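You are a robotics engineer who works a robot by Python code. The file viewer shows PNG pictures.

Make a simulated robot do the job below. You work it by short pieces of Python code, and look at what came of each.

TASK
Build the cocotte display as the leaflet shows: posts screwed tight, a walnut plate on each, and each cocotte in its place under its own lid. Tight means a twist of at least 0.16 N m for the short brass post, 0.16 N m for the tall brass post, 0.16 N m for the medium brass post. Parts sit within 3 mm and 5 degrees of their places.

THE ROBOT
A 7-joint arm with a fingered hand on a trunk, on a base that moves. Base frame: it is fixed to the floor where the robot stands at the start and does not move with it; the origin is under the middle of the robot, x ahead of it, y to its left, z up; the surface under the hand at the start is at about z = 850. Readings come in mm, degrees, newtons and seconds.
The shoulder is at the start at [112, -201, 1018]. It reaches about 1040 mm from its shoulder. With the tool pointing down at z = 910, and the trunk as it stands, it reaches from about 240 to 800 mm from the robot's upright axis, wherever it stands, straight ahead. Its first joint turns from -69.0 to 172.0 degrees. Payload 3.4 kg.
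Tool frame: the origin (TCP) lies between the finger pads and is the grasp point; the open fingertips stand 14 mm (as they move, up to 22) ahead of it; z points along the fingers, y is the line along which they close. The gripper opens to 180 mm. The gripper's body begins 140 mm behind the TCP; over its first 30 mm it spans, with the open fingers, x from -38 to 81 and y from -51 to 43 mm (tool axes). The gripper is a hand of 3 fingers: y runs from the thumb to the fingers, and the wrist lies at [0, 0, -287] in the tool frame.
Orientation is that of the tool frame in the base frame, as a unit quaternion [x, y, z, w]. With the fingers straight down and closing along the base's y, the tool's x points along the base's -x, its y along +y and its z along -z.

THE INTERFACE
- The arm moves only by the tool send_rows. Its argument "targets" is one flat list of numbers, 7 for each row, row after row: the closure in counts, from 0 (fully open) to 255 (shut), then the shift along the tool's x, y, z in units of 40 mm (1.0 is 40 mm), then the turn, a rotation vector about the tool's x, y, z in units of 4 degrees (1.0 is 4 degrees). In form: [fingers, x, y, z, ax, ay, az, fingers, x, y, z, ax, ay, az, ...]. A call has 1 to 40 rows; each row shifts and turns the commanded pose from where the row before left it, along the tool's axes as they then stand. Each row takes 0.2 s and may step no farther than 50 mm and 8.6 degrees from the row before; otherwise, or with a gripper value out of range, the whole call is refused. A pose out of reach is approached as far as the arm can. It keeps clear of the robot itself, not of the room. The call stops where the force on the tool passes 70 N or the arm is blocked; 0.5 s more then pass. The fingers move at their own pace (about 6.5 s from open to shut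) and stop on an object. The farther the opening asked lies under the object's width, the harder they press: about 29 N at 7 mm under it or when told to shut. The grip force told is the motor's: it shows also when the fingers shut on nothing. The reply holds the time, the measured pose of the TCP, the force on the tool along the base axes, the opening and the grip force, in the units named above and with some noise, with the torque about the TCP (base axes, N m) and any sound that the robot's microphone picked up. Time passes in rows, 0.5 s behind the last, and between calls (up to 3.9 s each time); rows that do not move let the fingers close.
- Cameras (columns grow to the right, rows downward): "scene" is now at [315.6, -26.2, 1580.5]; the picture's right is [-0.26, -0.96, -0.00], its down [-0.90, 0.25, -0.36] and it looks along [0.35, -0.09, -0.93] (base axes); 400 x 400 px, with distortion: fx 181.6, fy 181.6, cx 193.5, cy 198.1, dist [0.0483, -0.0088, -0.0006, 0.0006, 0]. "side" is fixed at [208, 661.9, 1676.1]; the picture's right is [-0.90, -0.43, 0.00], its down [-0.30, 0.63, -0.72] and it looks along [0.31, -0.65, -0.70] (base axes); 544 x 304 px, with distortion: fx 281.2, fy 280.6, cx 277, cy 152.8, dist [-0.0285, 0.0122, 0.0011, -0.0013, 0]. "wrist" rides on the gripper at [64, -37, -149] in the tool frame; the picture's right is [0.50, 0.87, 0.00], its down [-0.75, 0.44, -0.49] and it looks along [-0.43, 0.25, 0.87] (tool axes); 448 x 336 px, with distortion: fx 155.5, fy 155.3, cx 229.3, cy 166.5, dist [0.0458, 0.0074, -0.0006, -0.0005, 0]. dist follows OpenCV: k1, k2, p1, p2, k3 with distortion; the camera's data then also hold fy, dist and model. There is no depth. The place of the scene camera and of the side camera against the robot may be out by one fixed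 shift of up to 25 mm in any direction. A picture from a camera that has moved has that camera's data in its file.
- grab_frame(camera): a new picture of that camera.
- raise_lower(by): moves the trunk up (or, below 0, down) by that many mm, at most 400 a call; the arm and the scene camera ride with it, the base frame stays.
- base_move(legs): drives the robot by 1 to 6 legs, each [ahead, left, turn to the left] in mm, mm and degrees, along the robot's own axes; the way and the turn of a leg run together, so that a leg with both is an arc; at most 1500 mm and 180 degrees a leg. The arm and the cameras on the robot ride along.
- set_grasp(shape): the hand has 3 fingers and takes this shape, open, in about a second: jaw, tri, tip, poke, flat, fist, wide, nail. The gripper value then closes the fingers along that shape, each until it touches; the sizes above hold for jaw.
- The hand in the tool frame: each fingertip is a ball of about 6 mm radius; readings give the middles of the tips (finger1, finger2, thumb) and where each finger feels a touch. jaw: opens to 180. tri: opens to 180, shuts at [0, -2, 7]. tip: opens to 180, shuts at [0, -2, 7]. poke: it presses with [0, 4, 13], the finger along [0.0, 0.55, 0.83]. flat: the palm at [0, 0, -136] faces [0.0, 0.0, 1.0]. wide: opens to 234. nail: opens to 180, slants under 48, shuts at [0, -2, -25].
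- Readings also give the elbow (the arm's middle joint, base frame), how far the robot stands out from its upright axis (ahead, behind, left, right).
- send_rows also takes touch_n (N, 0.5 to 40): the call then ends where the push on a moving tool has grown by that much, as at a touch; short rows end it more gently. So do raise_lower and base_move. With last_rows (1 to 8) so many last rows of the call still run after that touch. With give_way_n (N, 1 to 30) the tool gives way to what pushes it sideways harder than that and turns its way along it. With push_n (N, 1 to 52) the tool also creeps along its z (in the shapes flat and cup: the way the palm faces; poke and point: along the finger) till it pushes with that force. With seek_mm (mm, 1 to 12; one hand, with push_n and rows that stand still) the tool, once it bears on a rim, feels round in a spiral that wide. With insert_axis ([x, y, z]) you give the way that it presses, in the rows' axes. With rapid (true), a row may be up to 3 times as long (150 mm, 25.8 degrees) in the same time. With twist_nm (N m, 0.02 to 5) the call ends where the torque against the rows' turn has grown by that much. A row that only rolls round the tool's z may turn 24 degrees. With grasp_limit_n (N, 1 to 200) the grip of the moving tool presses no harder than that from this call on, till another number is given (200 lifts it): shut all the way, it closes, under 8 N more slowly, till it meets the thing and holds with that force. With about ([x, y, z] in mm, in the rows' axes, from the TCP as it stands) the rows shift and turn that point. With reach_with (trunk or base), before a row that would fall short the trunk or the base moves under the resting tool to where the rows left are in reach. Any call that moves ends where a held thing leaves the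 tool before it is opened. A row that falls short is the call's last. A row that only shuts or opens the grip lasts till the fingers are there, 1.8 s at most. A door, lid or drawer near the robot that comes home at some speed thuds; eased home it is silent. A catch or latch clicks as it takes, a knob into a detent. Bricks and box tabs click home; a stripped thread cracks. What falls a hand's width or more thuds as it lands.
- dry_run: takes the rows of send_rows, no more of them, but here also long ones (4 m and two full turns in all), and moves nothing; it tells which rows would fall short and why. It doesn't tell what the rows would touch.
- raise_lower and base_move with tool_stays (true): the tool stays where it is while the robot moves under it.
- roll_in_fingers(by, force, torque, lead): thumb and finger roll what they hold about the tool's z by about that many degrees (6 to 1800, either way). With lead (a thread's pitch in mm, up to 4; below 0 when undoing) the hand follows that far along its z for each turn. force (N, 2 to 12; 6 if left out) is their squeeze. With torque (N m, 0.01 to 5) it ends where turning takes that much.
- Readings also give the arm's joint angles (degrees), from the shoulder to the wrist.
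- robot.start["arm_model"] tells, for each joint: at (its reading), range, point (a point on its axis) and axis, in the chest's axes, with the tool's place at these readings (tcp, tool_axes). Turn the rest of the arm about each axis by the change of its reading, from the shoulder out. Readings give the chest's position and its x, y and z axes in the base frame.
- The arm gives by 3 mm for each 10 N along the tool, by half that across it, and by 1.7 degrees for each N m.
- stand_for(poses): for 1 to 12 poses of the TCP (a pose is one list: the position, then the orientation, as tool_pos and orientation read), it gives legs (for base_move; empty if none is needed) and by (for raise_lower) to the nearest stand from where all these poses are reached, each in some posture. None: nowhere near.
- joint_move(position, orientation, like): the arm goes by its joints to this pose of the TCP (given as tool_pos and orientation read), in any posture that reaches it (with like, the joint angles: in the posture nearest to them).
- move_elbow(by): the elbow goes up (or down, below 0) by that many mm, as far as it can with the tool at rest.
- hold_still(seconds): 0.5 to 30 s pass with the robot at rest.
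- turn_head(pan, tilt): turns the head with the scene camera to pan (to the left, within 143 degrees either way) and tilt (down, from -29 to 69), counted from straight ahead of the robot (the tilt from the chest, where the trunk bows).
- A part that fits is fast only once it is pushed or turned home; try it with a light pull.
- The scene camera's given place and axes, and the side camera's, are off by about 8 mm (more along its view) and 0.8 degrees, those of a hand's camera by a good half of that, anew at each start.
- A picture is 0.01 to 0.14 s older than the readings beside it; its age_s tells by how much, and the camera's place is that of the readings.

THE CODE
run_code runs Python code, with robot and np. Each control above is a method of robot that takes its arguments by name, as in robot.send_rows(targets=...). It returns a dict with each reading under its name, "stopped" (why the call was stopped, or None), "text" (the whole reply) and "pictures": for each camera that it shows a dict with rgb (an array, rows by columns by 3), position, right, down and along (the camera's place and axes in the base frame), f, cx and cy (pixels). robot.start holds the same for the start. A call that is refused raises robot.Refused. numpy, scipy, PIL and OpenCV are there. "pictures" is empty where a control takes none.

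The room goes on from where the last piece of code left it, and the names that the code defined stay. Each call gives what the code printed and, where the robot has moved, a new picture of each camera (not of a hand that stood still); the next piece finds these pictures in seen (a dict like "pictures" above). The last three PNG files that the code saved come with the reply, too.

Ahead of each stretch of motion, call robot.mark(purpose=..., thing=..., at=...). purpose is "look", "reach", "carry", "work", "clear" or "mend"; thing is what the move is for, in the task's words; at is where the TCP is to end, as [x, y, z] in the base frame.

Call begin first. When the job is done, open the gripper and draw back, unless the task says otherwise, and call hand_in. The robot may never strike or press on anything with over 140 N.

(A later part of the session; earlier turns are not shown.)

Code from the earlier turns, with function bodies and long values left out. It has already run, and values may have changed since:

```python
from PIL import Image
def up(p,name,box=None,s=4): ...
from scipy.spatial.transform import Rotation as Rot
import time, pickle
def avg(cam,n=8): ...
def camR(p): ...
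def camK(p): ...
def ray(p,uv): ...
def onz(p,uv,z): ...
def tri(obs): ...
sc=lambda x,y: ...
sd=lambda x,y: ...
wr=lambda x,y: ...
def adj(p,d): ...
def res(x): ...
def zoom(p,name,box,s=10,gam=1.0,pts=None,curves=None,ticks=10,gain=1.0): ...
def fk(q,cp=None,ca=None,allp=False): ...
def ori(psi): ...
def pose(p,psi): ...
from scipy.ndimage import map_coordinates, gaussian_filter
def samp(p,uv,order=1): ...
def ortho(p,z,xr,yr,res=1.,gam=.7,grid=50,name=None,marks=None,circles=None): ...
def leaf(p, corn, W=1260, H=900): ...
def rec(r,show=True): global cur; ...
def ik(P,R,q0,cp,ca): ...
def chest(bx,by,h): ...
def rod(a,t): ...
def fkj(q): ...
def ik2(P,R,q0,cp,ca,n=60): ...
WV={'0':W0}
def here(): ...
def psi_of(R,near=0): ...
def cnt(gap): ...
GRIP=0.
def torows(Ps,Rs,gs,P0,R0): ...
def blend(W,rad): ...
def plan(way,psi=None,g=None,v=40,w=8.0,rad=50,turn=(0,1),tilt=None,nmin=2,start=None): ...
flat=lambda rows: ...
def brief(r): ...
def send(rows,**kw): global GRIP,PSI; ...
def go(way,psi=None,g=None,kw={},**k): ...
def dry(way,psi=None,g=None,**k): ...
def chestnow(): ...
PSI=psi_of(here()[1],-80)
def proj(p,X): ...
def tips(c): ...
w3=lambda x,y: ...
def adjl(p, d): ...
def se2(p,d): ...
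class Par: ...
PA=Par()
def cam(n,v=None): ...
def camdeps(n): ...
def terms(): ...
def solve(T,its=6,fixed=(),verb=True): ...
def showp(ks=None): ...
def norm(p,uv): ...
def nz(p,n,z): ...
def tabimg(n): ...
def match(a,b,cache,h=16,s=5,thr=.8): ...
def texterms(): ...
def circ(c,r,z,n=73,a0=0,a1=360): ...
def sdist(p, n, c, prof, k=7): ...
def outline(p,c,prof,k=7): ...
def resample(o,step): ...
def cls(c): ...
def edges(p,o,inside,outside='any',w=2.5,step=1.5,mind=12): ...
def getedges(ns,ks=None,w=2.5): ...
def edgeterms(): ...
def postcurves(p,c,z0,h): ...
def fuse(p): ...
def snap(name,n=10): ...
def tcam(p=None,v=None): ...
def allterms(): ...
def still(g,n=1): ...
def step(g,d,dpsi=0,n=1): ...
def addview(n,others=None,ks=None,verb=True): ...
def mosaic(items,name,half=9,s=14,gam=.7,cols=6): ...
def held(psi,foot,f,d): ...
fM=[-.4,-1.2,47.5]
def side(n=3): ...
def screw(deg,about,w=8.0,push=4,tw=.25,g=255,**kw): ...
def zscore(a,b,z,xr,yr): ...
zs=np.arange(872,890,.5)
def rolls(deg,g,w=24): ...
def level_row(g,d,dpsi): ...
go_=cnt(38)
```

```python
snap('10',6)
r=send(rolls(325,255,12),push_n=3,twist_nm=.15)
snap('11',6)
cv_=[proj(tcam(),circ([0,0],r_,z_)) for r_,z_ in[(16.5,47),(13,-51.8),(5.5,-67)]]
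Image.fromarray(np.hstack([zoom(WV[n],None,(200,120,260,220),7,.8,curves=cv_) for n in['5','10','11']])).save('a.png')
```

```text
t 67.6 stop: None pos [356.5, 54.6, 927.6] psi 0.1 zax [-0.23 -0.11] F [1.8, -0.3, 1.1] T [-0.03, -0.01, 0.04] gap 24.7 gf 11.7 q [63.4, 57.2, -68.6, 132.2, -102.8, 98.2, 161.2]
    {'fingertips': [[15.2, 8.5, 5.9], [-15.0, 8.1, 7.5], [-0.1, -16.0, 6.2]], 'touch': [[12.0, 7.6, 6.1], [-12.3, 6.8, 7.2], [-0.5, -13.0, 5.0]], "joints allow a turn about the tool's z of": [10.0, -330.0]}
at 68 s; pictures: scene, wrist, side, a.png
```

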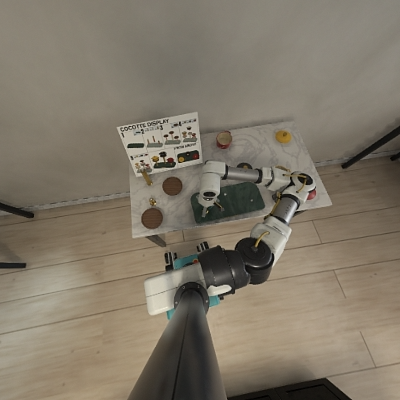

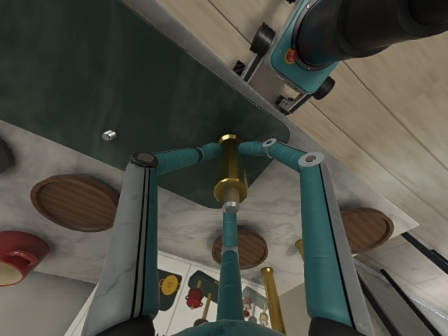

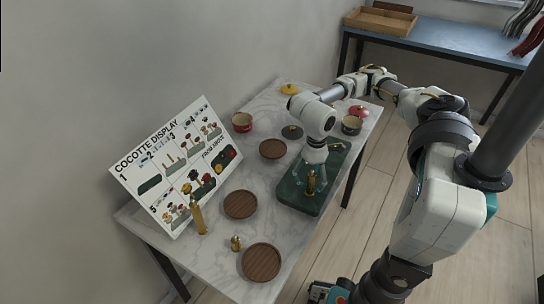

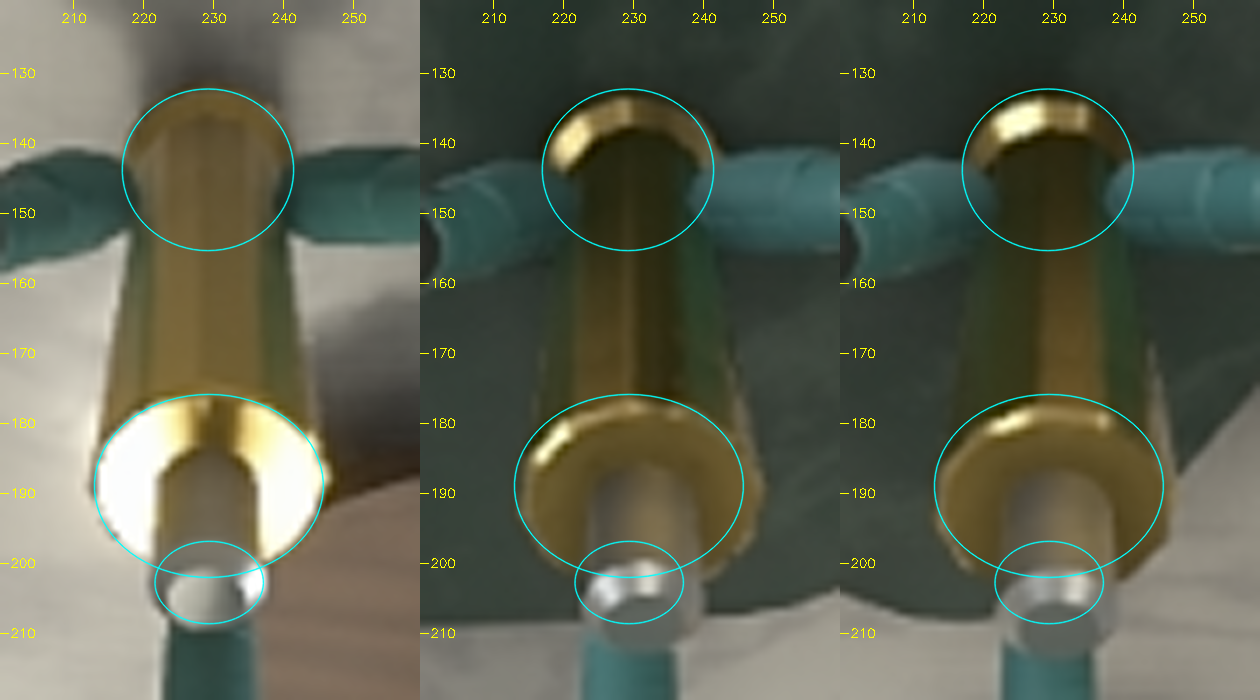

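```python
r=send(still(go_)+rolls(-325,go_)+still(255,2),grasp_limit_n=14)
r=send(rolls(325,255,10),push_n=3,twist_nm=.15)
print(r['text'])
```

```text
t 73.9 stop: None pos [355.1, 55.8, 927.3] psi -324.7 zax [-0.18  0.18] F [-1.2, 0.1, 0.2] T [0.07, -0.01, -0.03] gap 24.4 gf 9.6 q [77.3, 58.8, -84.7, 131.9, -99.6, 89.9, -161.9]
    {'mean force': [-0.23, 0.5, -0.07], 'fingertips': [[15.1, 8.3, 7.1], [-15.4, 10.0, 6.9], [0.3, -17.5, 6.6]], 'touch': [[11.6, 6.5, 6.9], [-12.2, 7.6, 6.9], [-0.6, -13.6, 6.2]], "joints allow a turn about the tool's z of": [340.0, -10.0]}
t 81.3 stop: None pos [354.0, 54.9, 925.8] psi 0.1 zax [0.   0.23] F [-1.4, 0.2, 3.8] T [0.03, 0.02, 0.04] gap 24.5 gf 13.9 q [54.7, 55.6, -59.1, 132.3, -105.2, 102.7, 159.7]
    {'fingertips': [[14.2, 8.6, 6.7], [-15.4, 10.0, 6.9], [-0.7, -16.2, 5.9]], 'touch': [[10.9, 6.9, 6.8], [-12.0, 7.3, 6.5], [0.1, -13.3, 6.2]], "joints allow a turn about the tool's z of": [10.0, -330.0]}
clock: 81.3
tool_pos: [354.0, 54.9, 925.8]
orientation: [0.001, 1.0, 0.002, 0.0]
force: [-1.4, 0.2, 3.8]
ft_torque: [0.03, 0.02, 0.04]
finger_gap: 24.5
grasp_force: 13.9
shape: jaw
fingertips: [[14.2, 8.6, 6.7], [-15.4, 10.0, 6.9], [-0.7, -16.2, 5.9]]
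touch: [[10.9, 6.9, 6.8], [-12.0, 7.3, 6.5], [0.1, -13.3, 6.2]]
joint angles: [54.7, 55.6, -59.1, 132.3, -105.2, 102.7, 159.7]
elbow: [262.9, -278.7, 1145.7]
joints allow a turn about the tool's z of: [10.0, -330.0]
trunk travel left (down, up): [-381.0, 162.0]
robot x, y, heading: [37.8, 224.2, 0.2]
stands out: [432.0, 276.0, 255.0, 586.0]
chest position: [43.7, 218.2, 1273.9]
chest axes: [[0.9997, 0.0, -0.0235], [0.0001, 1.0, 0.0042], [0.0235, -0.0042, 0.9997]]
head pan, tilt: [-15.3, 68.8]
at 81 s; pictures: scene, wrist, side
```

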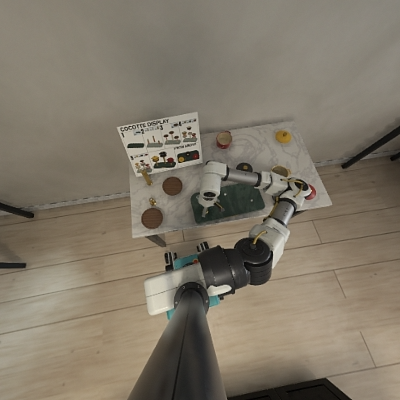

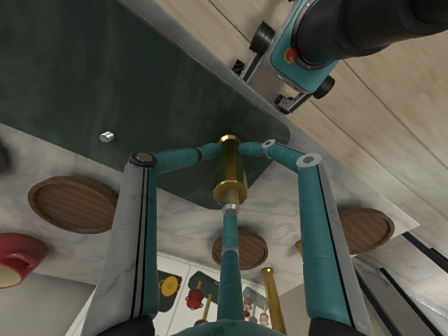

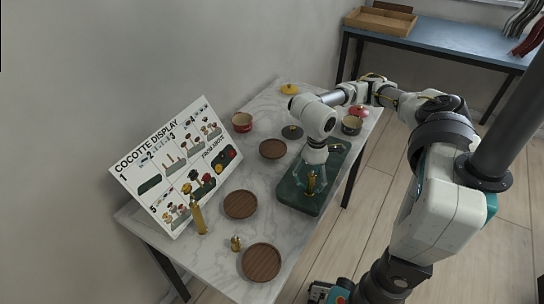

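```python
snap('12',8)
for n in['5','10','11','12']: addview(n,others=['S','D','1','2','9'] if n!='5' else ['S','D','3','4'],verb=False)
solve(allterms(),3)
def tcp_of(n):
    p=cam(n);Rt=camR(p).T@camR(tcam());return p['position']-Rt@tcam()['position']
for n in['4','5','7','8','9','10','11','12']: print(n,tcp_of(n))
def pc(p,c,z0,h=101): return [proj(p,circ(c,r,z0+z)) for r,z in[(16.3,2),(13.2,h),(5.5,h+16)]]
Image.fromarray(np.vstack([np.hstack([zoom(cam(n),None,(205,125,255,220),6,.8,curves=pc(cam(n),c,z0)) for n,c,z0 in row]) for row in[[('5',[500.8,400.3],846.7),('7',[356,55.1],880),('8',[356,55.1],880),('9',[356,55.1],880)],[('4',[500.4,400.6],846.7),('10',[356,55.1],880),('11',[356,55.1],880),('12',[356,55.1],880)]]])).save('a.png')
```

```text
{'pt': (143, 0.27), 'kn': (6, 1.31), 'tex': (1564, 0.52), 'eplate': (2410, 0.25), 'elid': (566, 0.29), 'epot': (478, 0.46), 'tips': (12, 1.09)}
4 [501.32 398.94 895.32]
5 [500.92 400.31 895.39]
7 [354.86  54.24 932.97]
8 [357.12  54.19 932.7 ]
9 [355.53  54.37 931.75]
10 [355.73  54.61 930.21]
11 [356.14  54.86 928.38]
12 [355.51  55.01 925.58]
at 81 s; pictures: a.png
```

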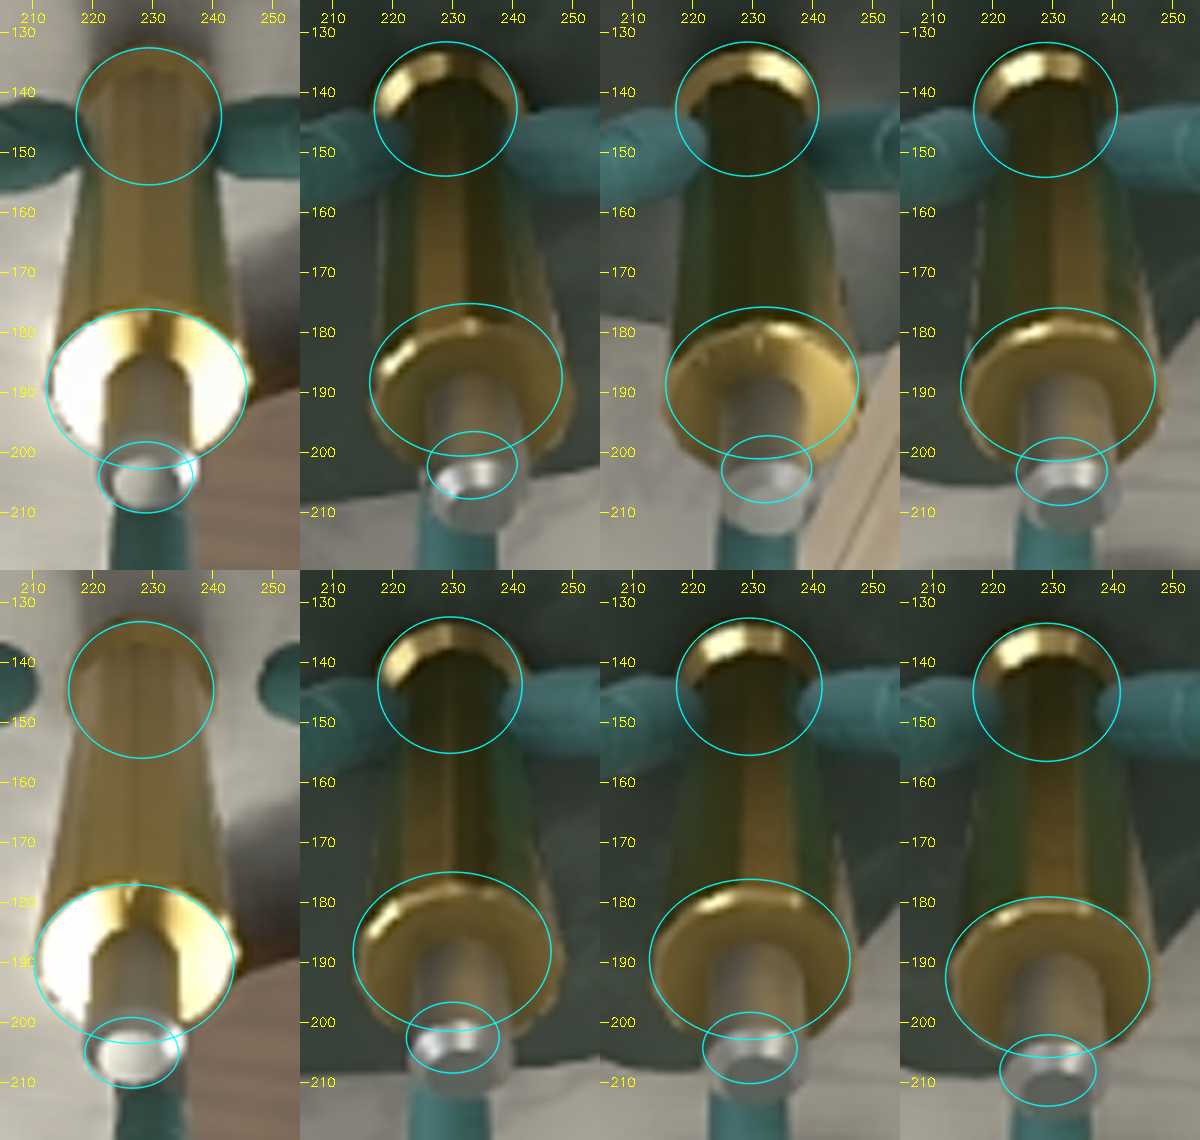

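```python
TURNED=972
for w_ in(16,9):
    r=send(still(go_)+rolls(-325,go_)+still(255,2),grasp_limit_n=14)
    p0=PSI
    r=send(rolls(325,255,w_),push_n=3,twist_nm=.15);TURNED+=PSI-p0
    if r['stopped']:break
print(TURNED);print(r['text'])
```

```text
t 87.1 stop: None pos [355.7, 55.7, 924.4] psi -324.7 zax [0.03 0.11] F [-0.3, 0.7, 0.0] T [0.06, 0.0, -0.03] gap 24.5 gf 9.9 q [72.4, 58.6, -79.6, 132.1, -101.2, 92.3, -162.3]
    {'mean force': [-0.43, 0.7, -0.18], 'fingertips': [[15.4, 8.4, 6.7], [-15.4, 10.0, 6.9], [-0.2, -17.0, 6.4]], 'touch': [[11.2, 7.1, 6.6], [-12.1, 7.4, 7.3], [-1.2, -12.7, 6.1]], "joints allow a turn about the tool's z of": [340.0, -10.0]}
t 92.2 stop: None pos [354.9, 54.5, 923.8] psi 0.3 zax [-0.23  0.34] F [-0.2, -0.4, 3.4] T [0.02, 0.02, 0.02] gap 25.3 gf 13.7 q [48.8, 53.9, -52.6, 132.2, -107.1, 106.1, 158.2]
    {'fingertips': [[13.5, 8.9, 7.0], [-14.6, 8.6, 5.4], [0.4, -15.8, 7.0]], 'touch': [[11.2, 6.8, 6.5], [-11.8, 6.9, 6.0], [-0.2, -11.7, 5.6]], "joints allow a turn about the tool's z of": [10.0, -330.0]}
t 98.0 stop: None pos [355.2, 54.5, 922.4] psi -324.6 zax [-0.18 -0.18] F [0.1, 0.4, 0.0] T [0.03, 0.03, -0.01] gap 23.5 gf 9.8 q [71.3, 58.3, -78.9, 131.9, -101.8, 92.8, -162.3]
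    {'mean force': [-0.75, 0.64, -0.42], 'fingertips': [[16.2, 8.5, 7.4], [-15.2, 8.8, 7.6], [0.5, -16.3, 7.3]], 'touch': [[12.8, 7.2, 7.1], [-11.4, 7.4, 6.9], [-0.9, -11.8, 6.7]], "joints allow a turn about the tool's z of": [340.0, -10.0]}
t 102.3 stop: stopped in row 19: the torque grew by the amount asked; the commanded pose is now the measured one pos [355.4, 56.3, 919.9] psi -179.8 zax [0.   0.23] F [1.2, 4.0, 1.5] T [0.01, -0.05, 0.14] gap 25.2 gf 14.3 q [61.2, 57.3, -67.5, 132.0, -104.1, 97.9, -19.3]
    {'fingertips': [[15.9, 6.8, 6.6], [-14.4, 9.3, 5.6], [-0.2, -15.9, 5.5]], 'touch': [[13.2, 5.8, 7.5], [-12.9, 7.5, 5.9], [0.8, -13.7, 6.0]], "joints allow a turn about the tool's z of": [200.0, -150.0], 'stopped in row 19': 'the torque grew by the amount asked; the commanded pose is now the measured one'}
1441.9129235672538
clock: 102.3
tool_pos: [355.4, 56.3, 919.9]
orientation: [1.0, -0.002, 0.0, -0.002]
force: [1.2, 4.0, 1.5]
ft_torque: [0.01, -0.05, 0.14]
finger_gap: 25.2
grasp_force: 14.3
shape: jaw
fingertips: [[15.9, 6.8, 6.6], [-14.4, 9.3, 5.6], [-0.2, -15.9, 5.5]]
touch: [[13.2, 5.8, 7.5], [-12.9, 7.5, 5.9], [0.8, -13.7, 6.0]]
joint angles: [61.2, 57.3, -67.5, 132.0, -104.1, 97.9, -19.3]
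elbow: [268.8, -286.1, 1168.5]
joints allow a turn about the tool's z of: [200.0, -150.0]
trunk travel left (down, up): [-381.0, 162.0]
robot x, y, heading: [37.7, 224.1, 0.2]
stands out: [431.0, 275.0, 255.0, 589.0]
chest position: [44.5, 219.5, 1274.3]
chest axes: [[0.9997, 0.0, -0.0239], [0.0001, 1.0, 0.0034], [0.0239, -0.0034, 0.9997]]
head pan, tilt: [-15.3, 68.8]
stopped in row 19: the torque grew by the amount asked; the commanded pose is now the measured one
at 102 s; pictures: scene, wrist, side
```

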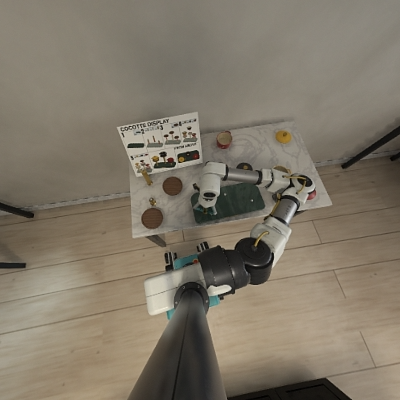

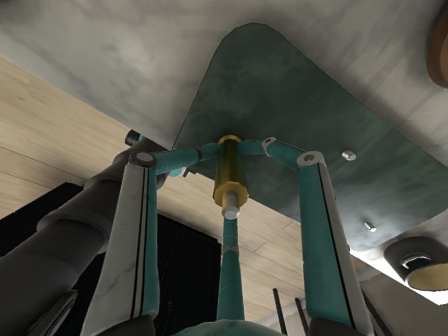

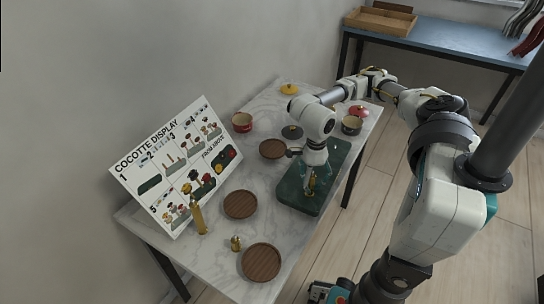

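```python
r=send(still(255,1)+rolls(30,255,2),twist_nm=.13,grasp_limit_n=24)
```

```text
t 104.5 stop: stopped in row 7: the torque grew by the amount asked; the commanded pose is now the measured one pos [357.3, 57.0, 919.2] psi -173.1 zax [ 0.11 -0.01] F [-1.1, 1.2, 0.4] T [-0.04, -0.01, 0.28] gap 25.2 gf 23.4 q [60.7, 56.8, -67.1, 132.0, -104.5, 98.5, -12.2]
    {'fingertips': [[15.9, 6.8, 6.6], [-14.6, 8.2, 6.1], [-0.2, -15.3, 6.8]], 'touch': [[13.1, 5.6, 6.8], [-12.0, 7.1, 5.5], [0.1, -12.5, 6.0]], "joints allow a turn about the tool's z of": [190.0, -160.0], 'stopped in row 7': 'the torque grew by the amount asked; the commanded pose is now the measured one'}
at 104 s; pictures: scene, wrist, side
```

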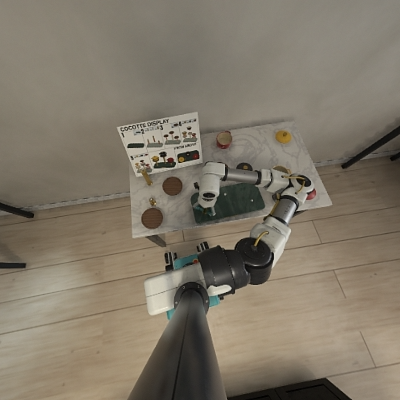

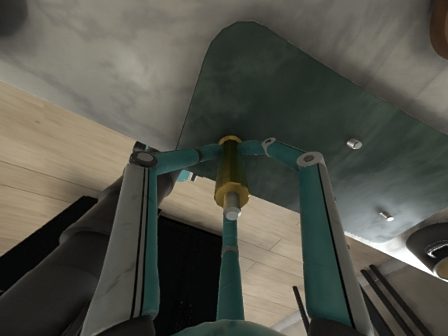

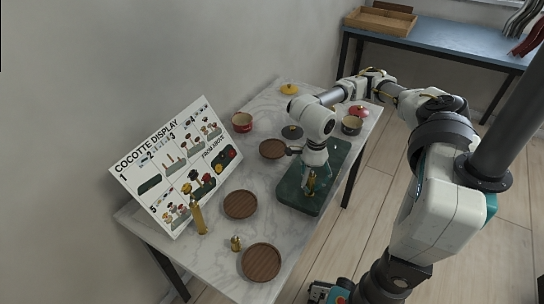

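```python
snap('13',8);addview('13',others=['S','D','1','2','9'])
solve(allterms(),3);showp(['zt','pshort','ptall','pstudC','pstudR']);zt=PA.v['zt'][0]
def pcs(c,z0,h): return [circ(c,r,z0+z) for r,z in[(16.3,2),(13.2,h),(5.5,h+16)]]
cs=[493.5,327];ct=[624.5,326]
mosaic([(n,np.r_[cs,zt+35],pcs(cs,zt,51)) for n in['2','3','4','6','7']]+[(n,np.r_[ct,zt+40],pcs(ct,zt,151)) for n in['2','3','6','8','9']],'a.png',half=30,s=5,cols=5)
it=[]
for k,ns in [('studC',['2','6','9','11','12','13']),('studR',['0','1','6','7','10','13'])]:
    X=PA.v['p'+k];it+=[(n,X,[circ(X,5,880),circ(X,5,892)]) for n in ns]
mosaic(it,'b.png')
```

```text
[('S', 4), ('D', 4), ('1', 0), ('2', 5), ('9', 1)] [('cB', 40)]
{'pt': (143, 0.27), 'kn': (6, 1.32), 'tex': (1590, 0.52), 'eplate': (2410, 0.25), 'elid': (566, 0.29), 'epot': (518, 0.46), 'tips': (12, 1.2)}
zt [846.66] +- [0.62]
pshort [493.07 326.   911.29] +- [1.61 1.72 2.93]
ptall [ 624.19  324.29 1012.96] +- [2.46 1.77 3.14]
pstudC [420.23 -82.55 886.61] +- [1.02 0.92 2.3 ]
pstudR [ 344.92 -214.13  885.69] +- [1.16 1.28 3.24]
at 104 s; pictures: a.png, b.png
```

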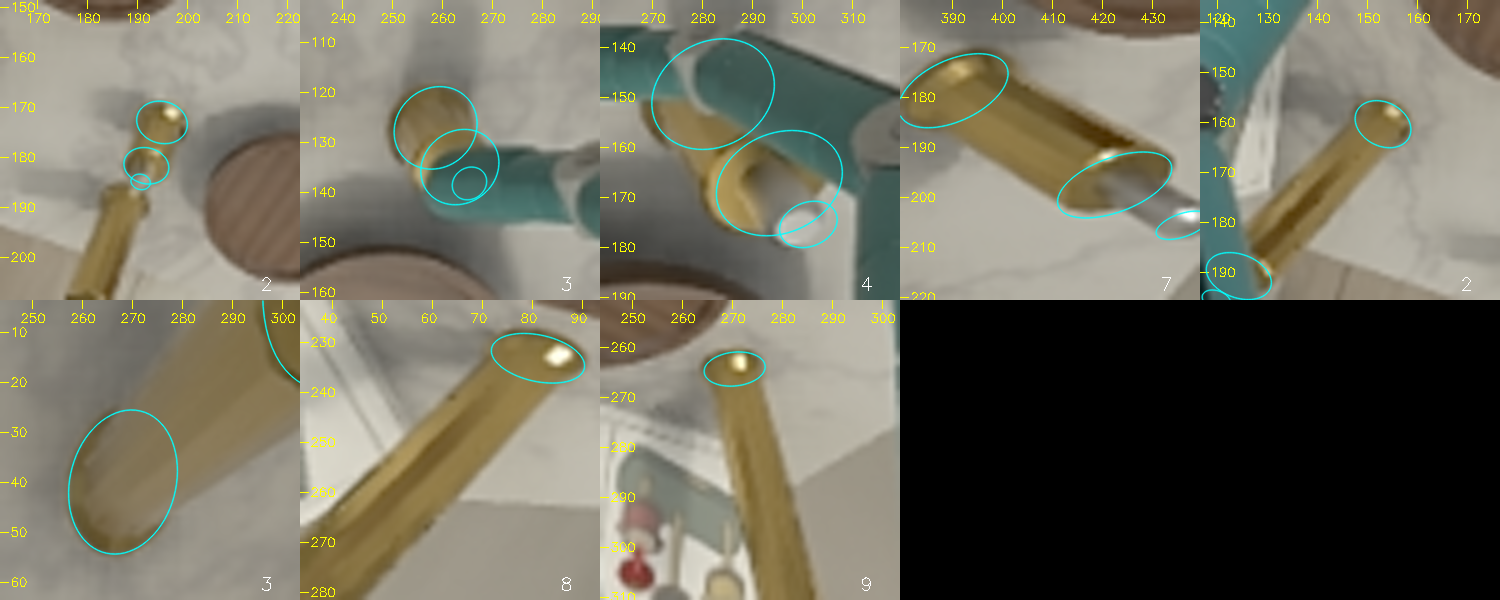

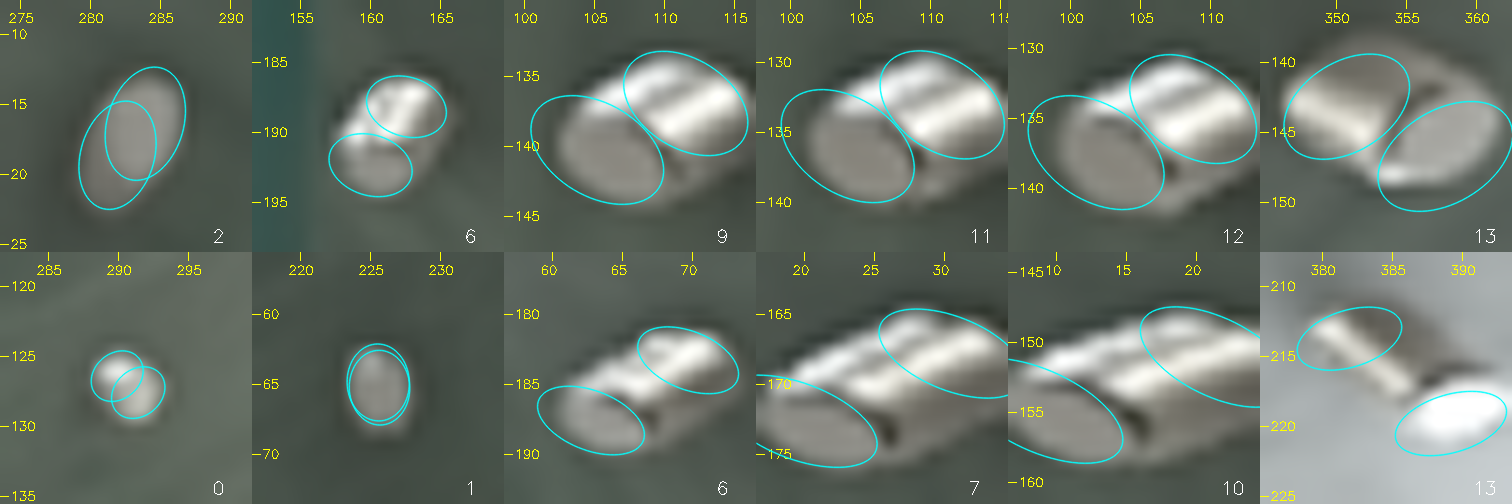

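```python
sC,e=tri([(cam(n),np.array(uv)) for n,uv in{'9':(105.8,141),'11':(105,137),'12':(102.7,138.2),'13':(357.8,145.6),'6':(160.4,192.6),'2':(281.8,18.8)}.items()]);print(sC,e)
sR,e=tri([(cam(n),np.array(uv)) for n,uv in{'6':(63.8,187.7),'7':(20.6,172.9),'10':(9.8,155.5),'13':(389.5,218.8),'1':(225.6,65.8),'0':(291.6,127.8)}.items()]);print(sR,e)
robot.mark(purpose='clear',thing='medium brass post',at=[356,56,1030])
r=send(still(cnt(46)))
robot.mark(purpose='reach',thing='short brass post',at=[494,329,885])
r=go([[356.5,56,1045],[493.6,328.8,985],[493.6,328.8,885]],-195,cnt(46),v=28,rad=30,turn=(.2,.8))
snap('14',8);addview('14',others=['S','D','2','3'],verb=False)
def tcv(zf,h): return [proj(tcam(),circ([0,0],r_,z_)) for r_,z_ in[(16.3,zf-2),(13.2,zf-h),(5.5,zf-h-16)]]
zoom(WV['14'],'a.png',(195,125,265,195),9,.8,curves=tcv(here()[0][2]-zt,51));
```

```text
[421.16 -81.22 891.92] [array([0.6, 0.4]), array([0.2, 0.2]), array([0.3, 0.4]), array([-0.4,  0. ]), array([ 0.6, -0.2]), array([ 1.2, -1.6])]
[ 345.84 -213.3   891.94] [array([-0.1,  0.1]), array([0.4, 0.2]), array([0.6, 0. ]), array([-0.3,  0.4]), array([ 0. , -0.3]), array([-0.2,  0.2])]
t 105.7 stop: None pos [357.6, 56.7, 919.0] psi -172.8 zax [0.12 0.11] F [-0.1, -0.5, -0.1] T [0.0, -0.01, 0.01] gap 47.1 gf 0.0 q [60.7, 56.8, -67.0, 132.0, -104.5, 98.5, -11.9]
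    {'mean force': [-0.53, 0.31, 0.39], 'fingertips': [[26.2, 14.8, 7.6], [-25.3, 13.8, 7.3], [-1.1, -29.2, 6.8]], "joints allow a turn about the tool's z of": [190.0, -160.0]}
t 110.3 stop: None pos [490.6, 328.2, 885.4] psi -194.9 zax [ 0.01 -0.11] F [0.4, 0.4, -0.1] T [0.01, -0.01, 0.03] gap 47.8 gf 0.0 q [78.7, 11.4, -88.5, 87.4, -102.5, 88.6, -29.0]
    {'fingertips': [[26.2, 14.8, 7.6], [-26.0, 14.0, 7.2], [0.2, -29.3, 7.0]], "joints allow a turn about the tool's z of": [210.0, -140.0]}
at 110 s; pictures: scene, wrist, side, a.png
```

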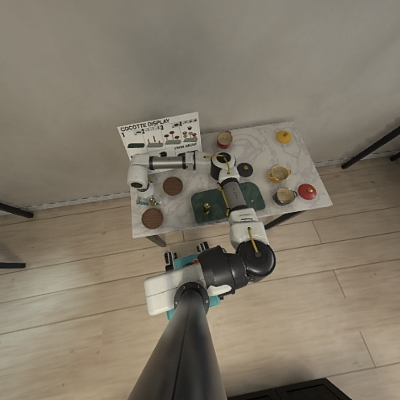

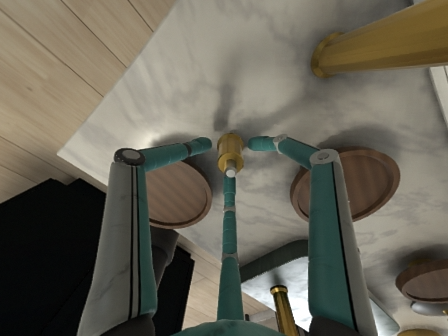

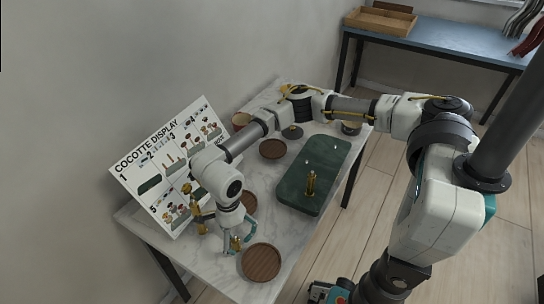

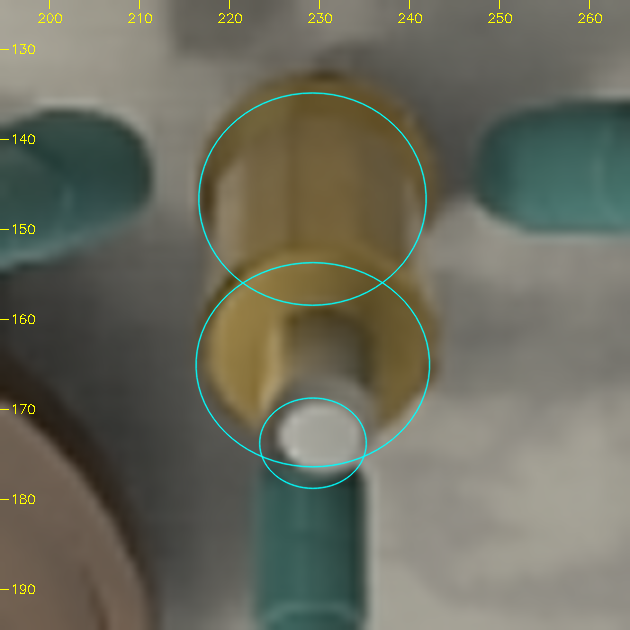

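```python
r=send(step(255,[2.6,.9,0])+still(255,3),grasp_limit_n=13)
zg=here()[0][2]
robot.mark(purpose='carry',thing='short brass post',at=[346,-213,925])
r=go([[493.5,329,950],[480,40,965],[380,-150,960],[352,-183,948]],-250,255,v=32,rad=45,turn=(.1,1))
snap('15',8);addview('15',others=['S','D','0','1'],verb=False);solve(allterms(),3);p=cam('15');print(tcp_of('15'),zg-zt)
zoom(p,'a.png',(195,105,265,190),10,.8,curves=tcv(zg-zt,51)+[proj(p,circ(sR,5,z)) for z in(880,892)]);
```

```text
t 111.8 stop: None pos [492.9, 329.0, 884.6] psi -194.9 zax [ 0.01 -0.11] F [-0.1, 1.3, 0.6] T [0.0, 0.01, 0.01] gap 23.2 gf 9.2 q [78.7, 11.2, -88.5, 86.9, -102.5, 88.5, -29.4]
    {'mean force': [-0.41, 0.02, 0.21], 'fingertips': [[14.8, 8.4, 7.4], [-14.7, 8.5, 7.5], [-0.8, -17.6, 7.1]], 'touch': [[10.7, 5.7, 6.7], [-11.6, 6.1, 7.1], [-0.1, -14.0, 6.8]], "joints allow a turn about the tool's z of": [210.0, -140.0]}
t 116.9 stop: None pos [353.3, -182.7, 949.2] psi -250.0 zax [-0.29  0.22] F [0.2, 0.2, -1.3] T [0.01, 0.01, -0.01] gap 24.5 gf 12.8 q [76.0, 96.2, -81.5, 122.5, -92.4, 83.8, -133.4]
    {'fingertips': [[14.0, 8.4, 7.0], [-14.7, 8.5, 7.5], [0.6, -16.4, 6.5]], 'touch': [[11.4, 6.0, 7.1], [-12.0, 6.3, 6.7], [-1.0, -14.4, 7.4]], "joints allow a turn about the tool's z of": [300.0, -30.0]}
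{'pt': (143, 0.28), 'kn': (6, 1.28), 'tex': (1644, 0.53), 'eplate': (2752, 0.26), 'elid': (628, 0.29), 'epot': (606, 0.5), 'tips': (12, 1.3)}
[ 353.88 -182.14  949.  ] 37.93785424605551
at 117 s; pictures: scene, wrist, side, a.png
```

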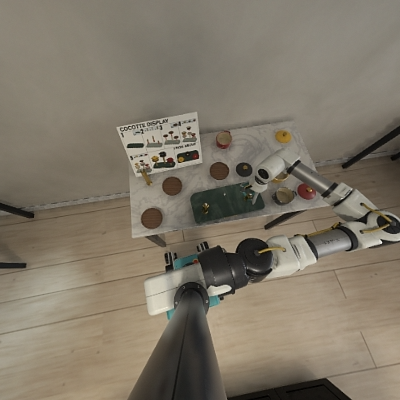

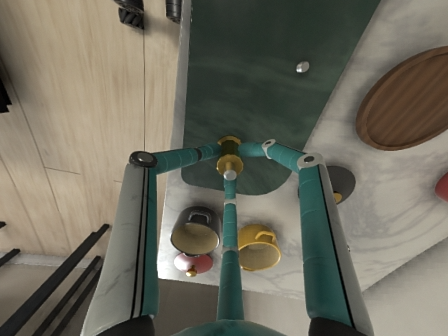

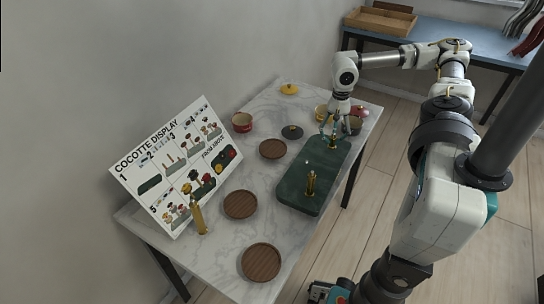

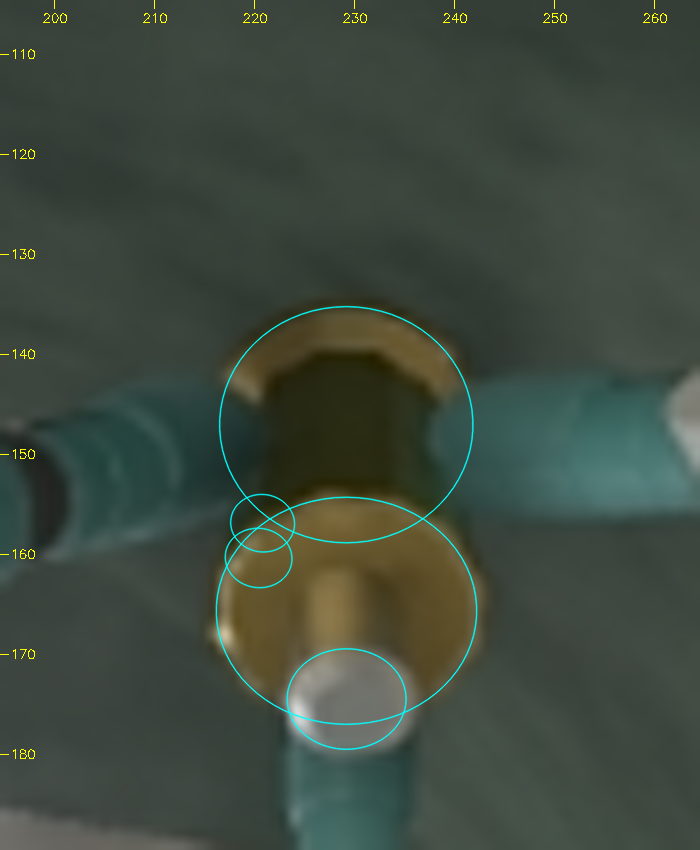

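```python
def pose_of(n):
    p=cam(n);Rt=camR(p).T@camR(tcam());return p['position']-Rt@tcam()['position'],Rot.from_matrix(Rt)
robot.mark(purpose='carry',thing='short brass post',at=[346,-213,924])
r=go([[345.8,-213.3,944],[345.8,-213.3,934]],-280,255,v=10,rad=8,start=pose_of('15'))
P=here()[0];d=np.array([345.8,-213.3])-P[:2];print(d)
r=send(step(255,[*(d*.6),-2])+step(255,[0,0,-12],n=6),touch_n=2.5)
```

```text
t 118.7 stop: None pos [347.2, -213.3, 933.7] psi -280.0 zax [ 0.42 -0.21] F [0.5, -0.6, -1.2] T [-0.02, 0.04, -0.03] gap 24.5 gf 13.1 q [76.5, 99.9, -85.0, 120.4, -93.4, 80.3, -169.0]
    {'fingertips': [[14.0, 8.4, 7.0], [-14.7, 8.5, 7.5], [0.6, -16.4, 6.5]], 'touch': [[11.6, 6.1, 7.2], [-11.5, 6.8, 6.7], [-0.3, -13.9, 6.7]], "joints allow a turn about the tool's z of": [340.0, 0.0]}
[-1.4  0. ]
t 120.7 stop: stopped in row 7: the force on the tool changed by as much as was asked; the commanded pose now lies on the row's line, as far along as the tool got pos [344.8, -213.4, 923.1] psi -280.0 zax [ 0.25 -0.06] F [-0.9, -0.5, -1.5] T [0.02, -0.01, 0.0] gap 24.5 gf 13.2 q [75.4, 99.7, -85.6, 120.2, -94.0, 78.9, -168.9]
    {'fingertips': [[14.6, 7.5, 5.8], [-14.7, 8.5, 7.5], [0.6, -17.2, 6.7]], 'touch': [[10.9, 5.9, 5.6], [-12.1, 5.2, 6.2], [-0.6, -14.7, 7.6]], "joints allow a turn about the tool's z of": [340.0, 0.0], 'stopped in row 7': "the force on the tool changed by as much as was asked; the commanded pose now lies on the row's line, as far along as the tool got"}
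at 121 s; pictures: scene, wrist, side
```

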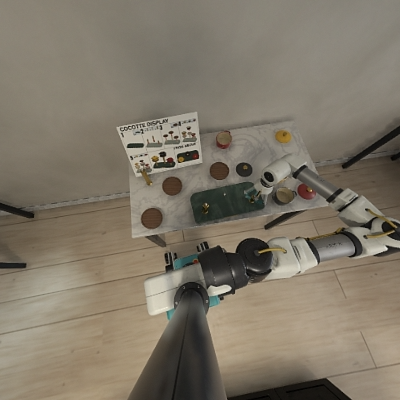

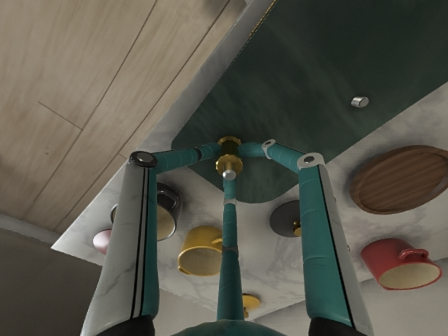

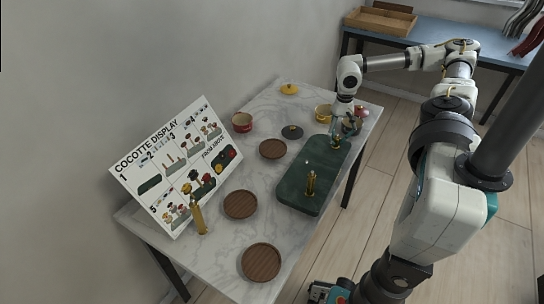

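```python
snap('16',6)
robot.mark(purpose='work',thing='short brass post',at=[346,-213,918])
def stroke(w,deg=None):
    global TURNED
    p0=PSI;r=send(rolls(deg or 164-cur['joint angles'][6],255,w),push_n=3,twist_nm=.15);TURNED+=PSI-p0;print('turned',TURNED);return r
def rewind(deg=None,up=1.0):
    rows=rolls(-(deg or 165+cur['joint angles'][6]-3),go_)
    first=[[go_,0,0,-up/40,0,0,-.75]]
    return send(still(go_)+first+rows+still(255,2),grasp_limit_n=14)
_brief=brief
def brief(r):
    std={'stopped','text','clock','tool_pos','orientation','force','ft_torque','finger_gap','grasp_force','shape','joint angles','elbow','trunk travel left (down, up)','robot x, y, heading','stands out','chest position','chest axes','head pan, tilt','pictures','fingertips',"joints allow a turn about the tool's z of"}
    print('t',r['clock'],'stop:',r['stopped'] and r['stopped'][:70],'pos',r['tool_pos'],'psi %.1f'%psi_of(Rot.from_quat(r['orientation']),PSI),'zax',np.round(np.degrees(Rot.from_quat(r['orientation']).apply([0,0,1])[:2]),2),'F',r['force'],'T',r['ft_torque'],'gap',r['finger_gap'],'gf',r['grasp_force'],'q',np.round(r['joint angles']).astype(int).tolist(),{k:(len(v) if k=='touch' else v) for k,v in r.items() if k not in std and not k.startswith('stopped')})
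TURNED=0
r=stroke(12)
for i in range(3):
    if r['stopped']:break
    r=rewind()
    if r['stopped']:break
    r=stroke(20)
```

```text
t 127.2 stop: None pos [345.0, -214.1, 921.7] psi 53.0 zax [ 0.   -0.26] F [-0.2, 0.1, 0.1] T [-0.01, 0.02, 0.04] gap 24.8 gf 12.9 q [61, 100, -73, 120, -93, 76, 164] {'touch': 3}
turned 332.954441621688
t 133.3 stop: None pos [345.6, -214.4, 920.9] psi -276.3 zax [ 0.01 -0.16] F [-0.6, 0.5, 0.8] T [-0.01, -0.02, 0.05] gap 24.3 gf 9.7 q [57, 100, -70, 120, -92, 75, -165] {'mean force': [-1.51, 0.33, -0.11], 'touch': 3}
t 137.6 stop: None pos [345.0, -212.1, 919.5] psi 53.0 zax [-0.05 -0.36] F [-1.5, -0.2, 2.2] T [0.04, 0.02, 0.05] gap 24.5 gf 13.7 q [47, 101, -62, 120, -92, 73, 164] {'touch': 3}
turned 662.2545001717856
t 143.6 stop: None pos [344.2, -212.7, 918.8] psi -276.3 zax [0. 0.] F [-1.0, 1.5, -0.4] T [0.01, -0.03, 0.02] gap 25.3 gf 13.5 q [45, 101, -60, 120, -92, 72, -165] {'mean force': [-0.07, 0.45, -0.3], 'touch': 3}
t 147.9 stop: None pos [343.9, -213.5, 917.4] psi 52.5 zax [-0.15 -0.31] F [-1.5, 0.8, 0.9] T [-0.01, -0.01, 0.02] gap 25.4 gf 14.7 q [37, 102, -54, 120, -91, 70, 164] {'touch': 3}
turned 991.0420815250965
t 153.9 stop: None pos [345.5, -214.3, 917.0] psi -276.6 zax [ 0.25 -0.07] F [-0.1, -0.9, -0.1] T [0.02, -0.03, 0.01] gap 22.9 gf 10.0 q [35, 102, -52, 120, -90, 69, -165] {'mean force': [-0.28, -0.43, -0.72], 'touch': 3}
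t 158.2 stop: None pos [344.9, -214.4, 914.6] psi 52.3 zax [-0.05 -0.1 ] F [0.6, -2.3, 1.5] T [0.0, -0.01, 0.06] gap 23.3 gf 12.0 q [28, 103, -47, 120, -90, 68, 164] {'touch': 3}
turned 1319.999873567614
at 158 s; pictures: scene, wrist, side
```

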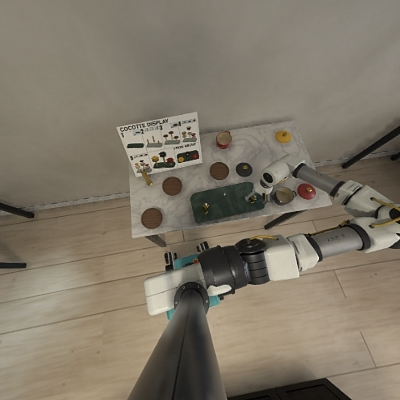

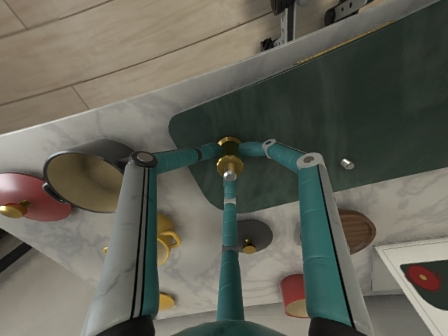

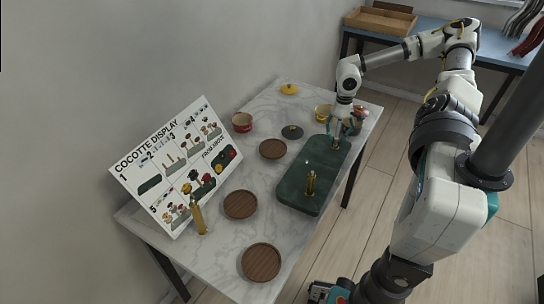

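```python
snap('17',6)
r=rewind(up=1.5)
r=stroke(9)
if r['stopped'] and 'torque' in r['stopped']:
    r=send(still(255,1)+rolls(30,255,2),twist_nm=float(np.clip(.28-r['ft_torque'][2],.06,.16)),grasp_limit_n=24)
```

```text
t 164.2 stop: None pos [345.2, -212.8, 915.4] psi -276.8 zax [ 0.33 -0.14] F [-0.2, -0.2, 0.4] T [-0.02, -0.02, 0.03] gap 23.8 gf 13.9 q [29, 104, -48, 120, -90, 67, -165] {'mean force': [-0.06, 0.12, 0.06], 'touch': 3}
t 168.1 stop: stopped in row 16: the torque grew by the amount asked; the commanded  pos [344.5, -213.4, 914.9] psi -147.8 zax [ 0.08 -0.14] F [-0.2, -0.9, 1.5] T [-0.04, 0.0, 0.18] gap 24.3 gf 14.1 q [26, 104, -46, 120, -89, 67, -36] {'touch': 3}
turned 1448.96725490945
t 169.9 stop: stopped in row 5: the torque grew by the amount asked; the commanded p pos [346.4, -213.3, 914.7] psi -144.3 zax [-0.11 -0.33] F [1.5, -1.2, 0.3] T [-0.06, 0.0, 0.31] gap 24.7 gf 23.9 q [26, 104, -46, 120, -90, 67, -32] {'touch': 3}
at 170 s; pictures: scene, wrist, side
```

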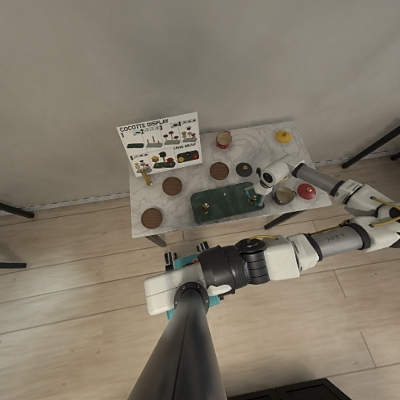

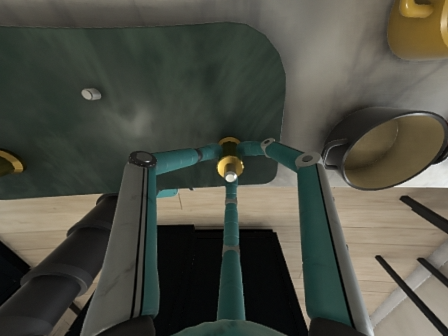

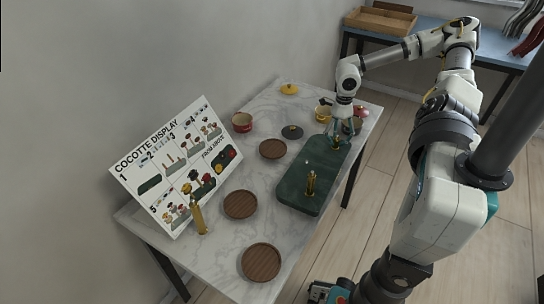

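```python
snap('18',6)
wayT=[[346.4,-213.3,1000],[624.5,326,1075],[624.5,326,912]]
dry(wayT,-200,cnt(46),v=36,rad=40,turn=(.1,.8))
```

```text
26 every row is in reach
fingertips at the last pose, as now bent (base frame): [[643.0, 322.0, 906.0], [618.0, 309.0, 906.0], [622.0, 339.0, 907.0]]
at 170 s; pictures: scene, wrist, side
```

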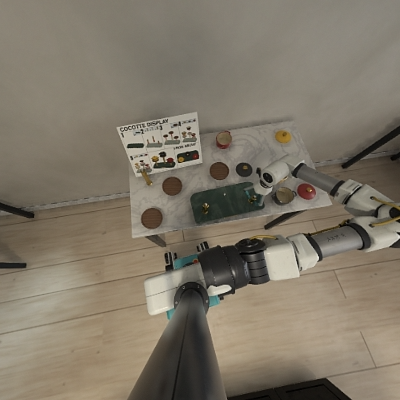

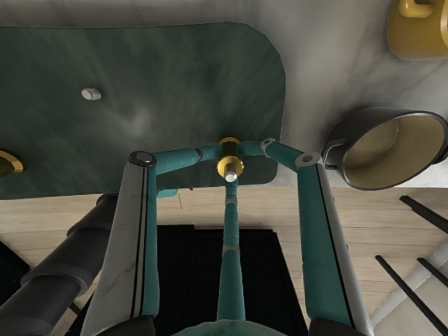

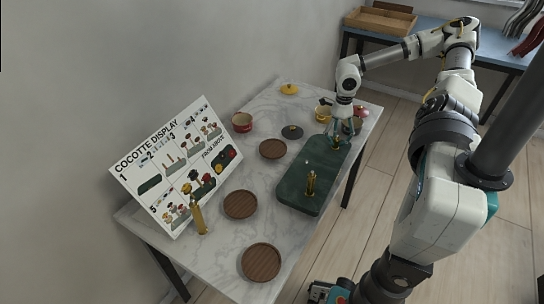

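```python
def cmdpose():
    A=[];B=[];ft=np.array(cur['fingertips'])
    for d in [(1000.3,0,0),(-1000.6,0.5,.3),(0.2,1000.1,.6),(.7,-1000.8,0)]:
        r=robot.dry_run(targets=[float(GRIP),d[0]/40,d[1]/40,d[2]/40,0,0,0])
        k=[k for k in r if k.startswith('fingertips at')][0];A+=list(ft+d);B+=r[k]
    A=np.array(A);B=np.array(B,float);R,_=Rot.align_vectors(B-B.mean(0),A-A.mean(0));return B.mean(0)-R.apply(A.mean(0)),R
def goc(way,psi=None,g=None,kw={},**k):
    rows,_,_=plan(way,psi,g,start=cmdpose(),**k)
    t=robot.dry_run(targets=flat(rows[:40]))['text']
    if not t.startswith('every row'): raise Exception(t)
    return send(rows,**kw)
robot.mark(purpose='clear',thing='short brass post',at=[346,-213,990])
r=send(still(cnt(48)))
t=time.time();Pc,Rc=cmdpose();print(Pc,psi_of(Rc,PSI),np.degrees(Rc.apply([0,0,1])[:2]),time.time()-t)
robot.mark(purpose='reach',thing='tall brass post',at=[624,326,912])
r=goc(wayT,-200,cnt(48),v=36,rad=40,turn=(.1,.8))
snap('19',8)
zoom(WV['19'],'a.png',(190,115,270,265),6,.8,curves=tcv(here()[0][2]-zt,151));
```

```text
t 171.1 stop: None pos [344.8, -214.1, 915.5] psi -143.7 zax [-0.14 -0.07] F [-0.3, 0.1, 0.2] T [-0.02, 0.0, 0.0] gap 47.5 gf 0.0 q [26, 104, -46, 120, -89, 67, -32] {'mean force': [0.83, -0.21, 0.49]}
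[ 345.09 -213.43  915.09] -143.83208354190813 [ 0.06 -0.33] 8.478501796722412
t 176.8 stop: None pos [624.3, 325.7, 912.8] psi -200.0 zax [-0.11 -0.02] F [-0.4, 0.5, 0.9] T [-0.01, 0.01, 0.04] gap 47.2 gf 0.1 q [82, 5, -85, 60, -100, 89, -56] {}
at 177 s; pictures: scene, wrist, side, a.png
```

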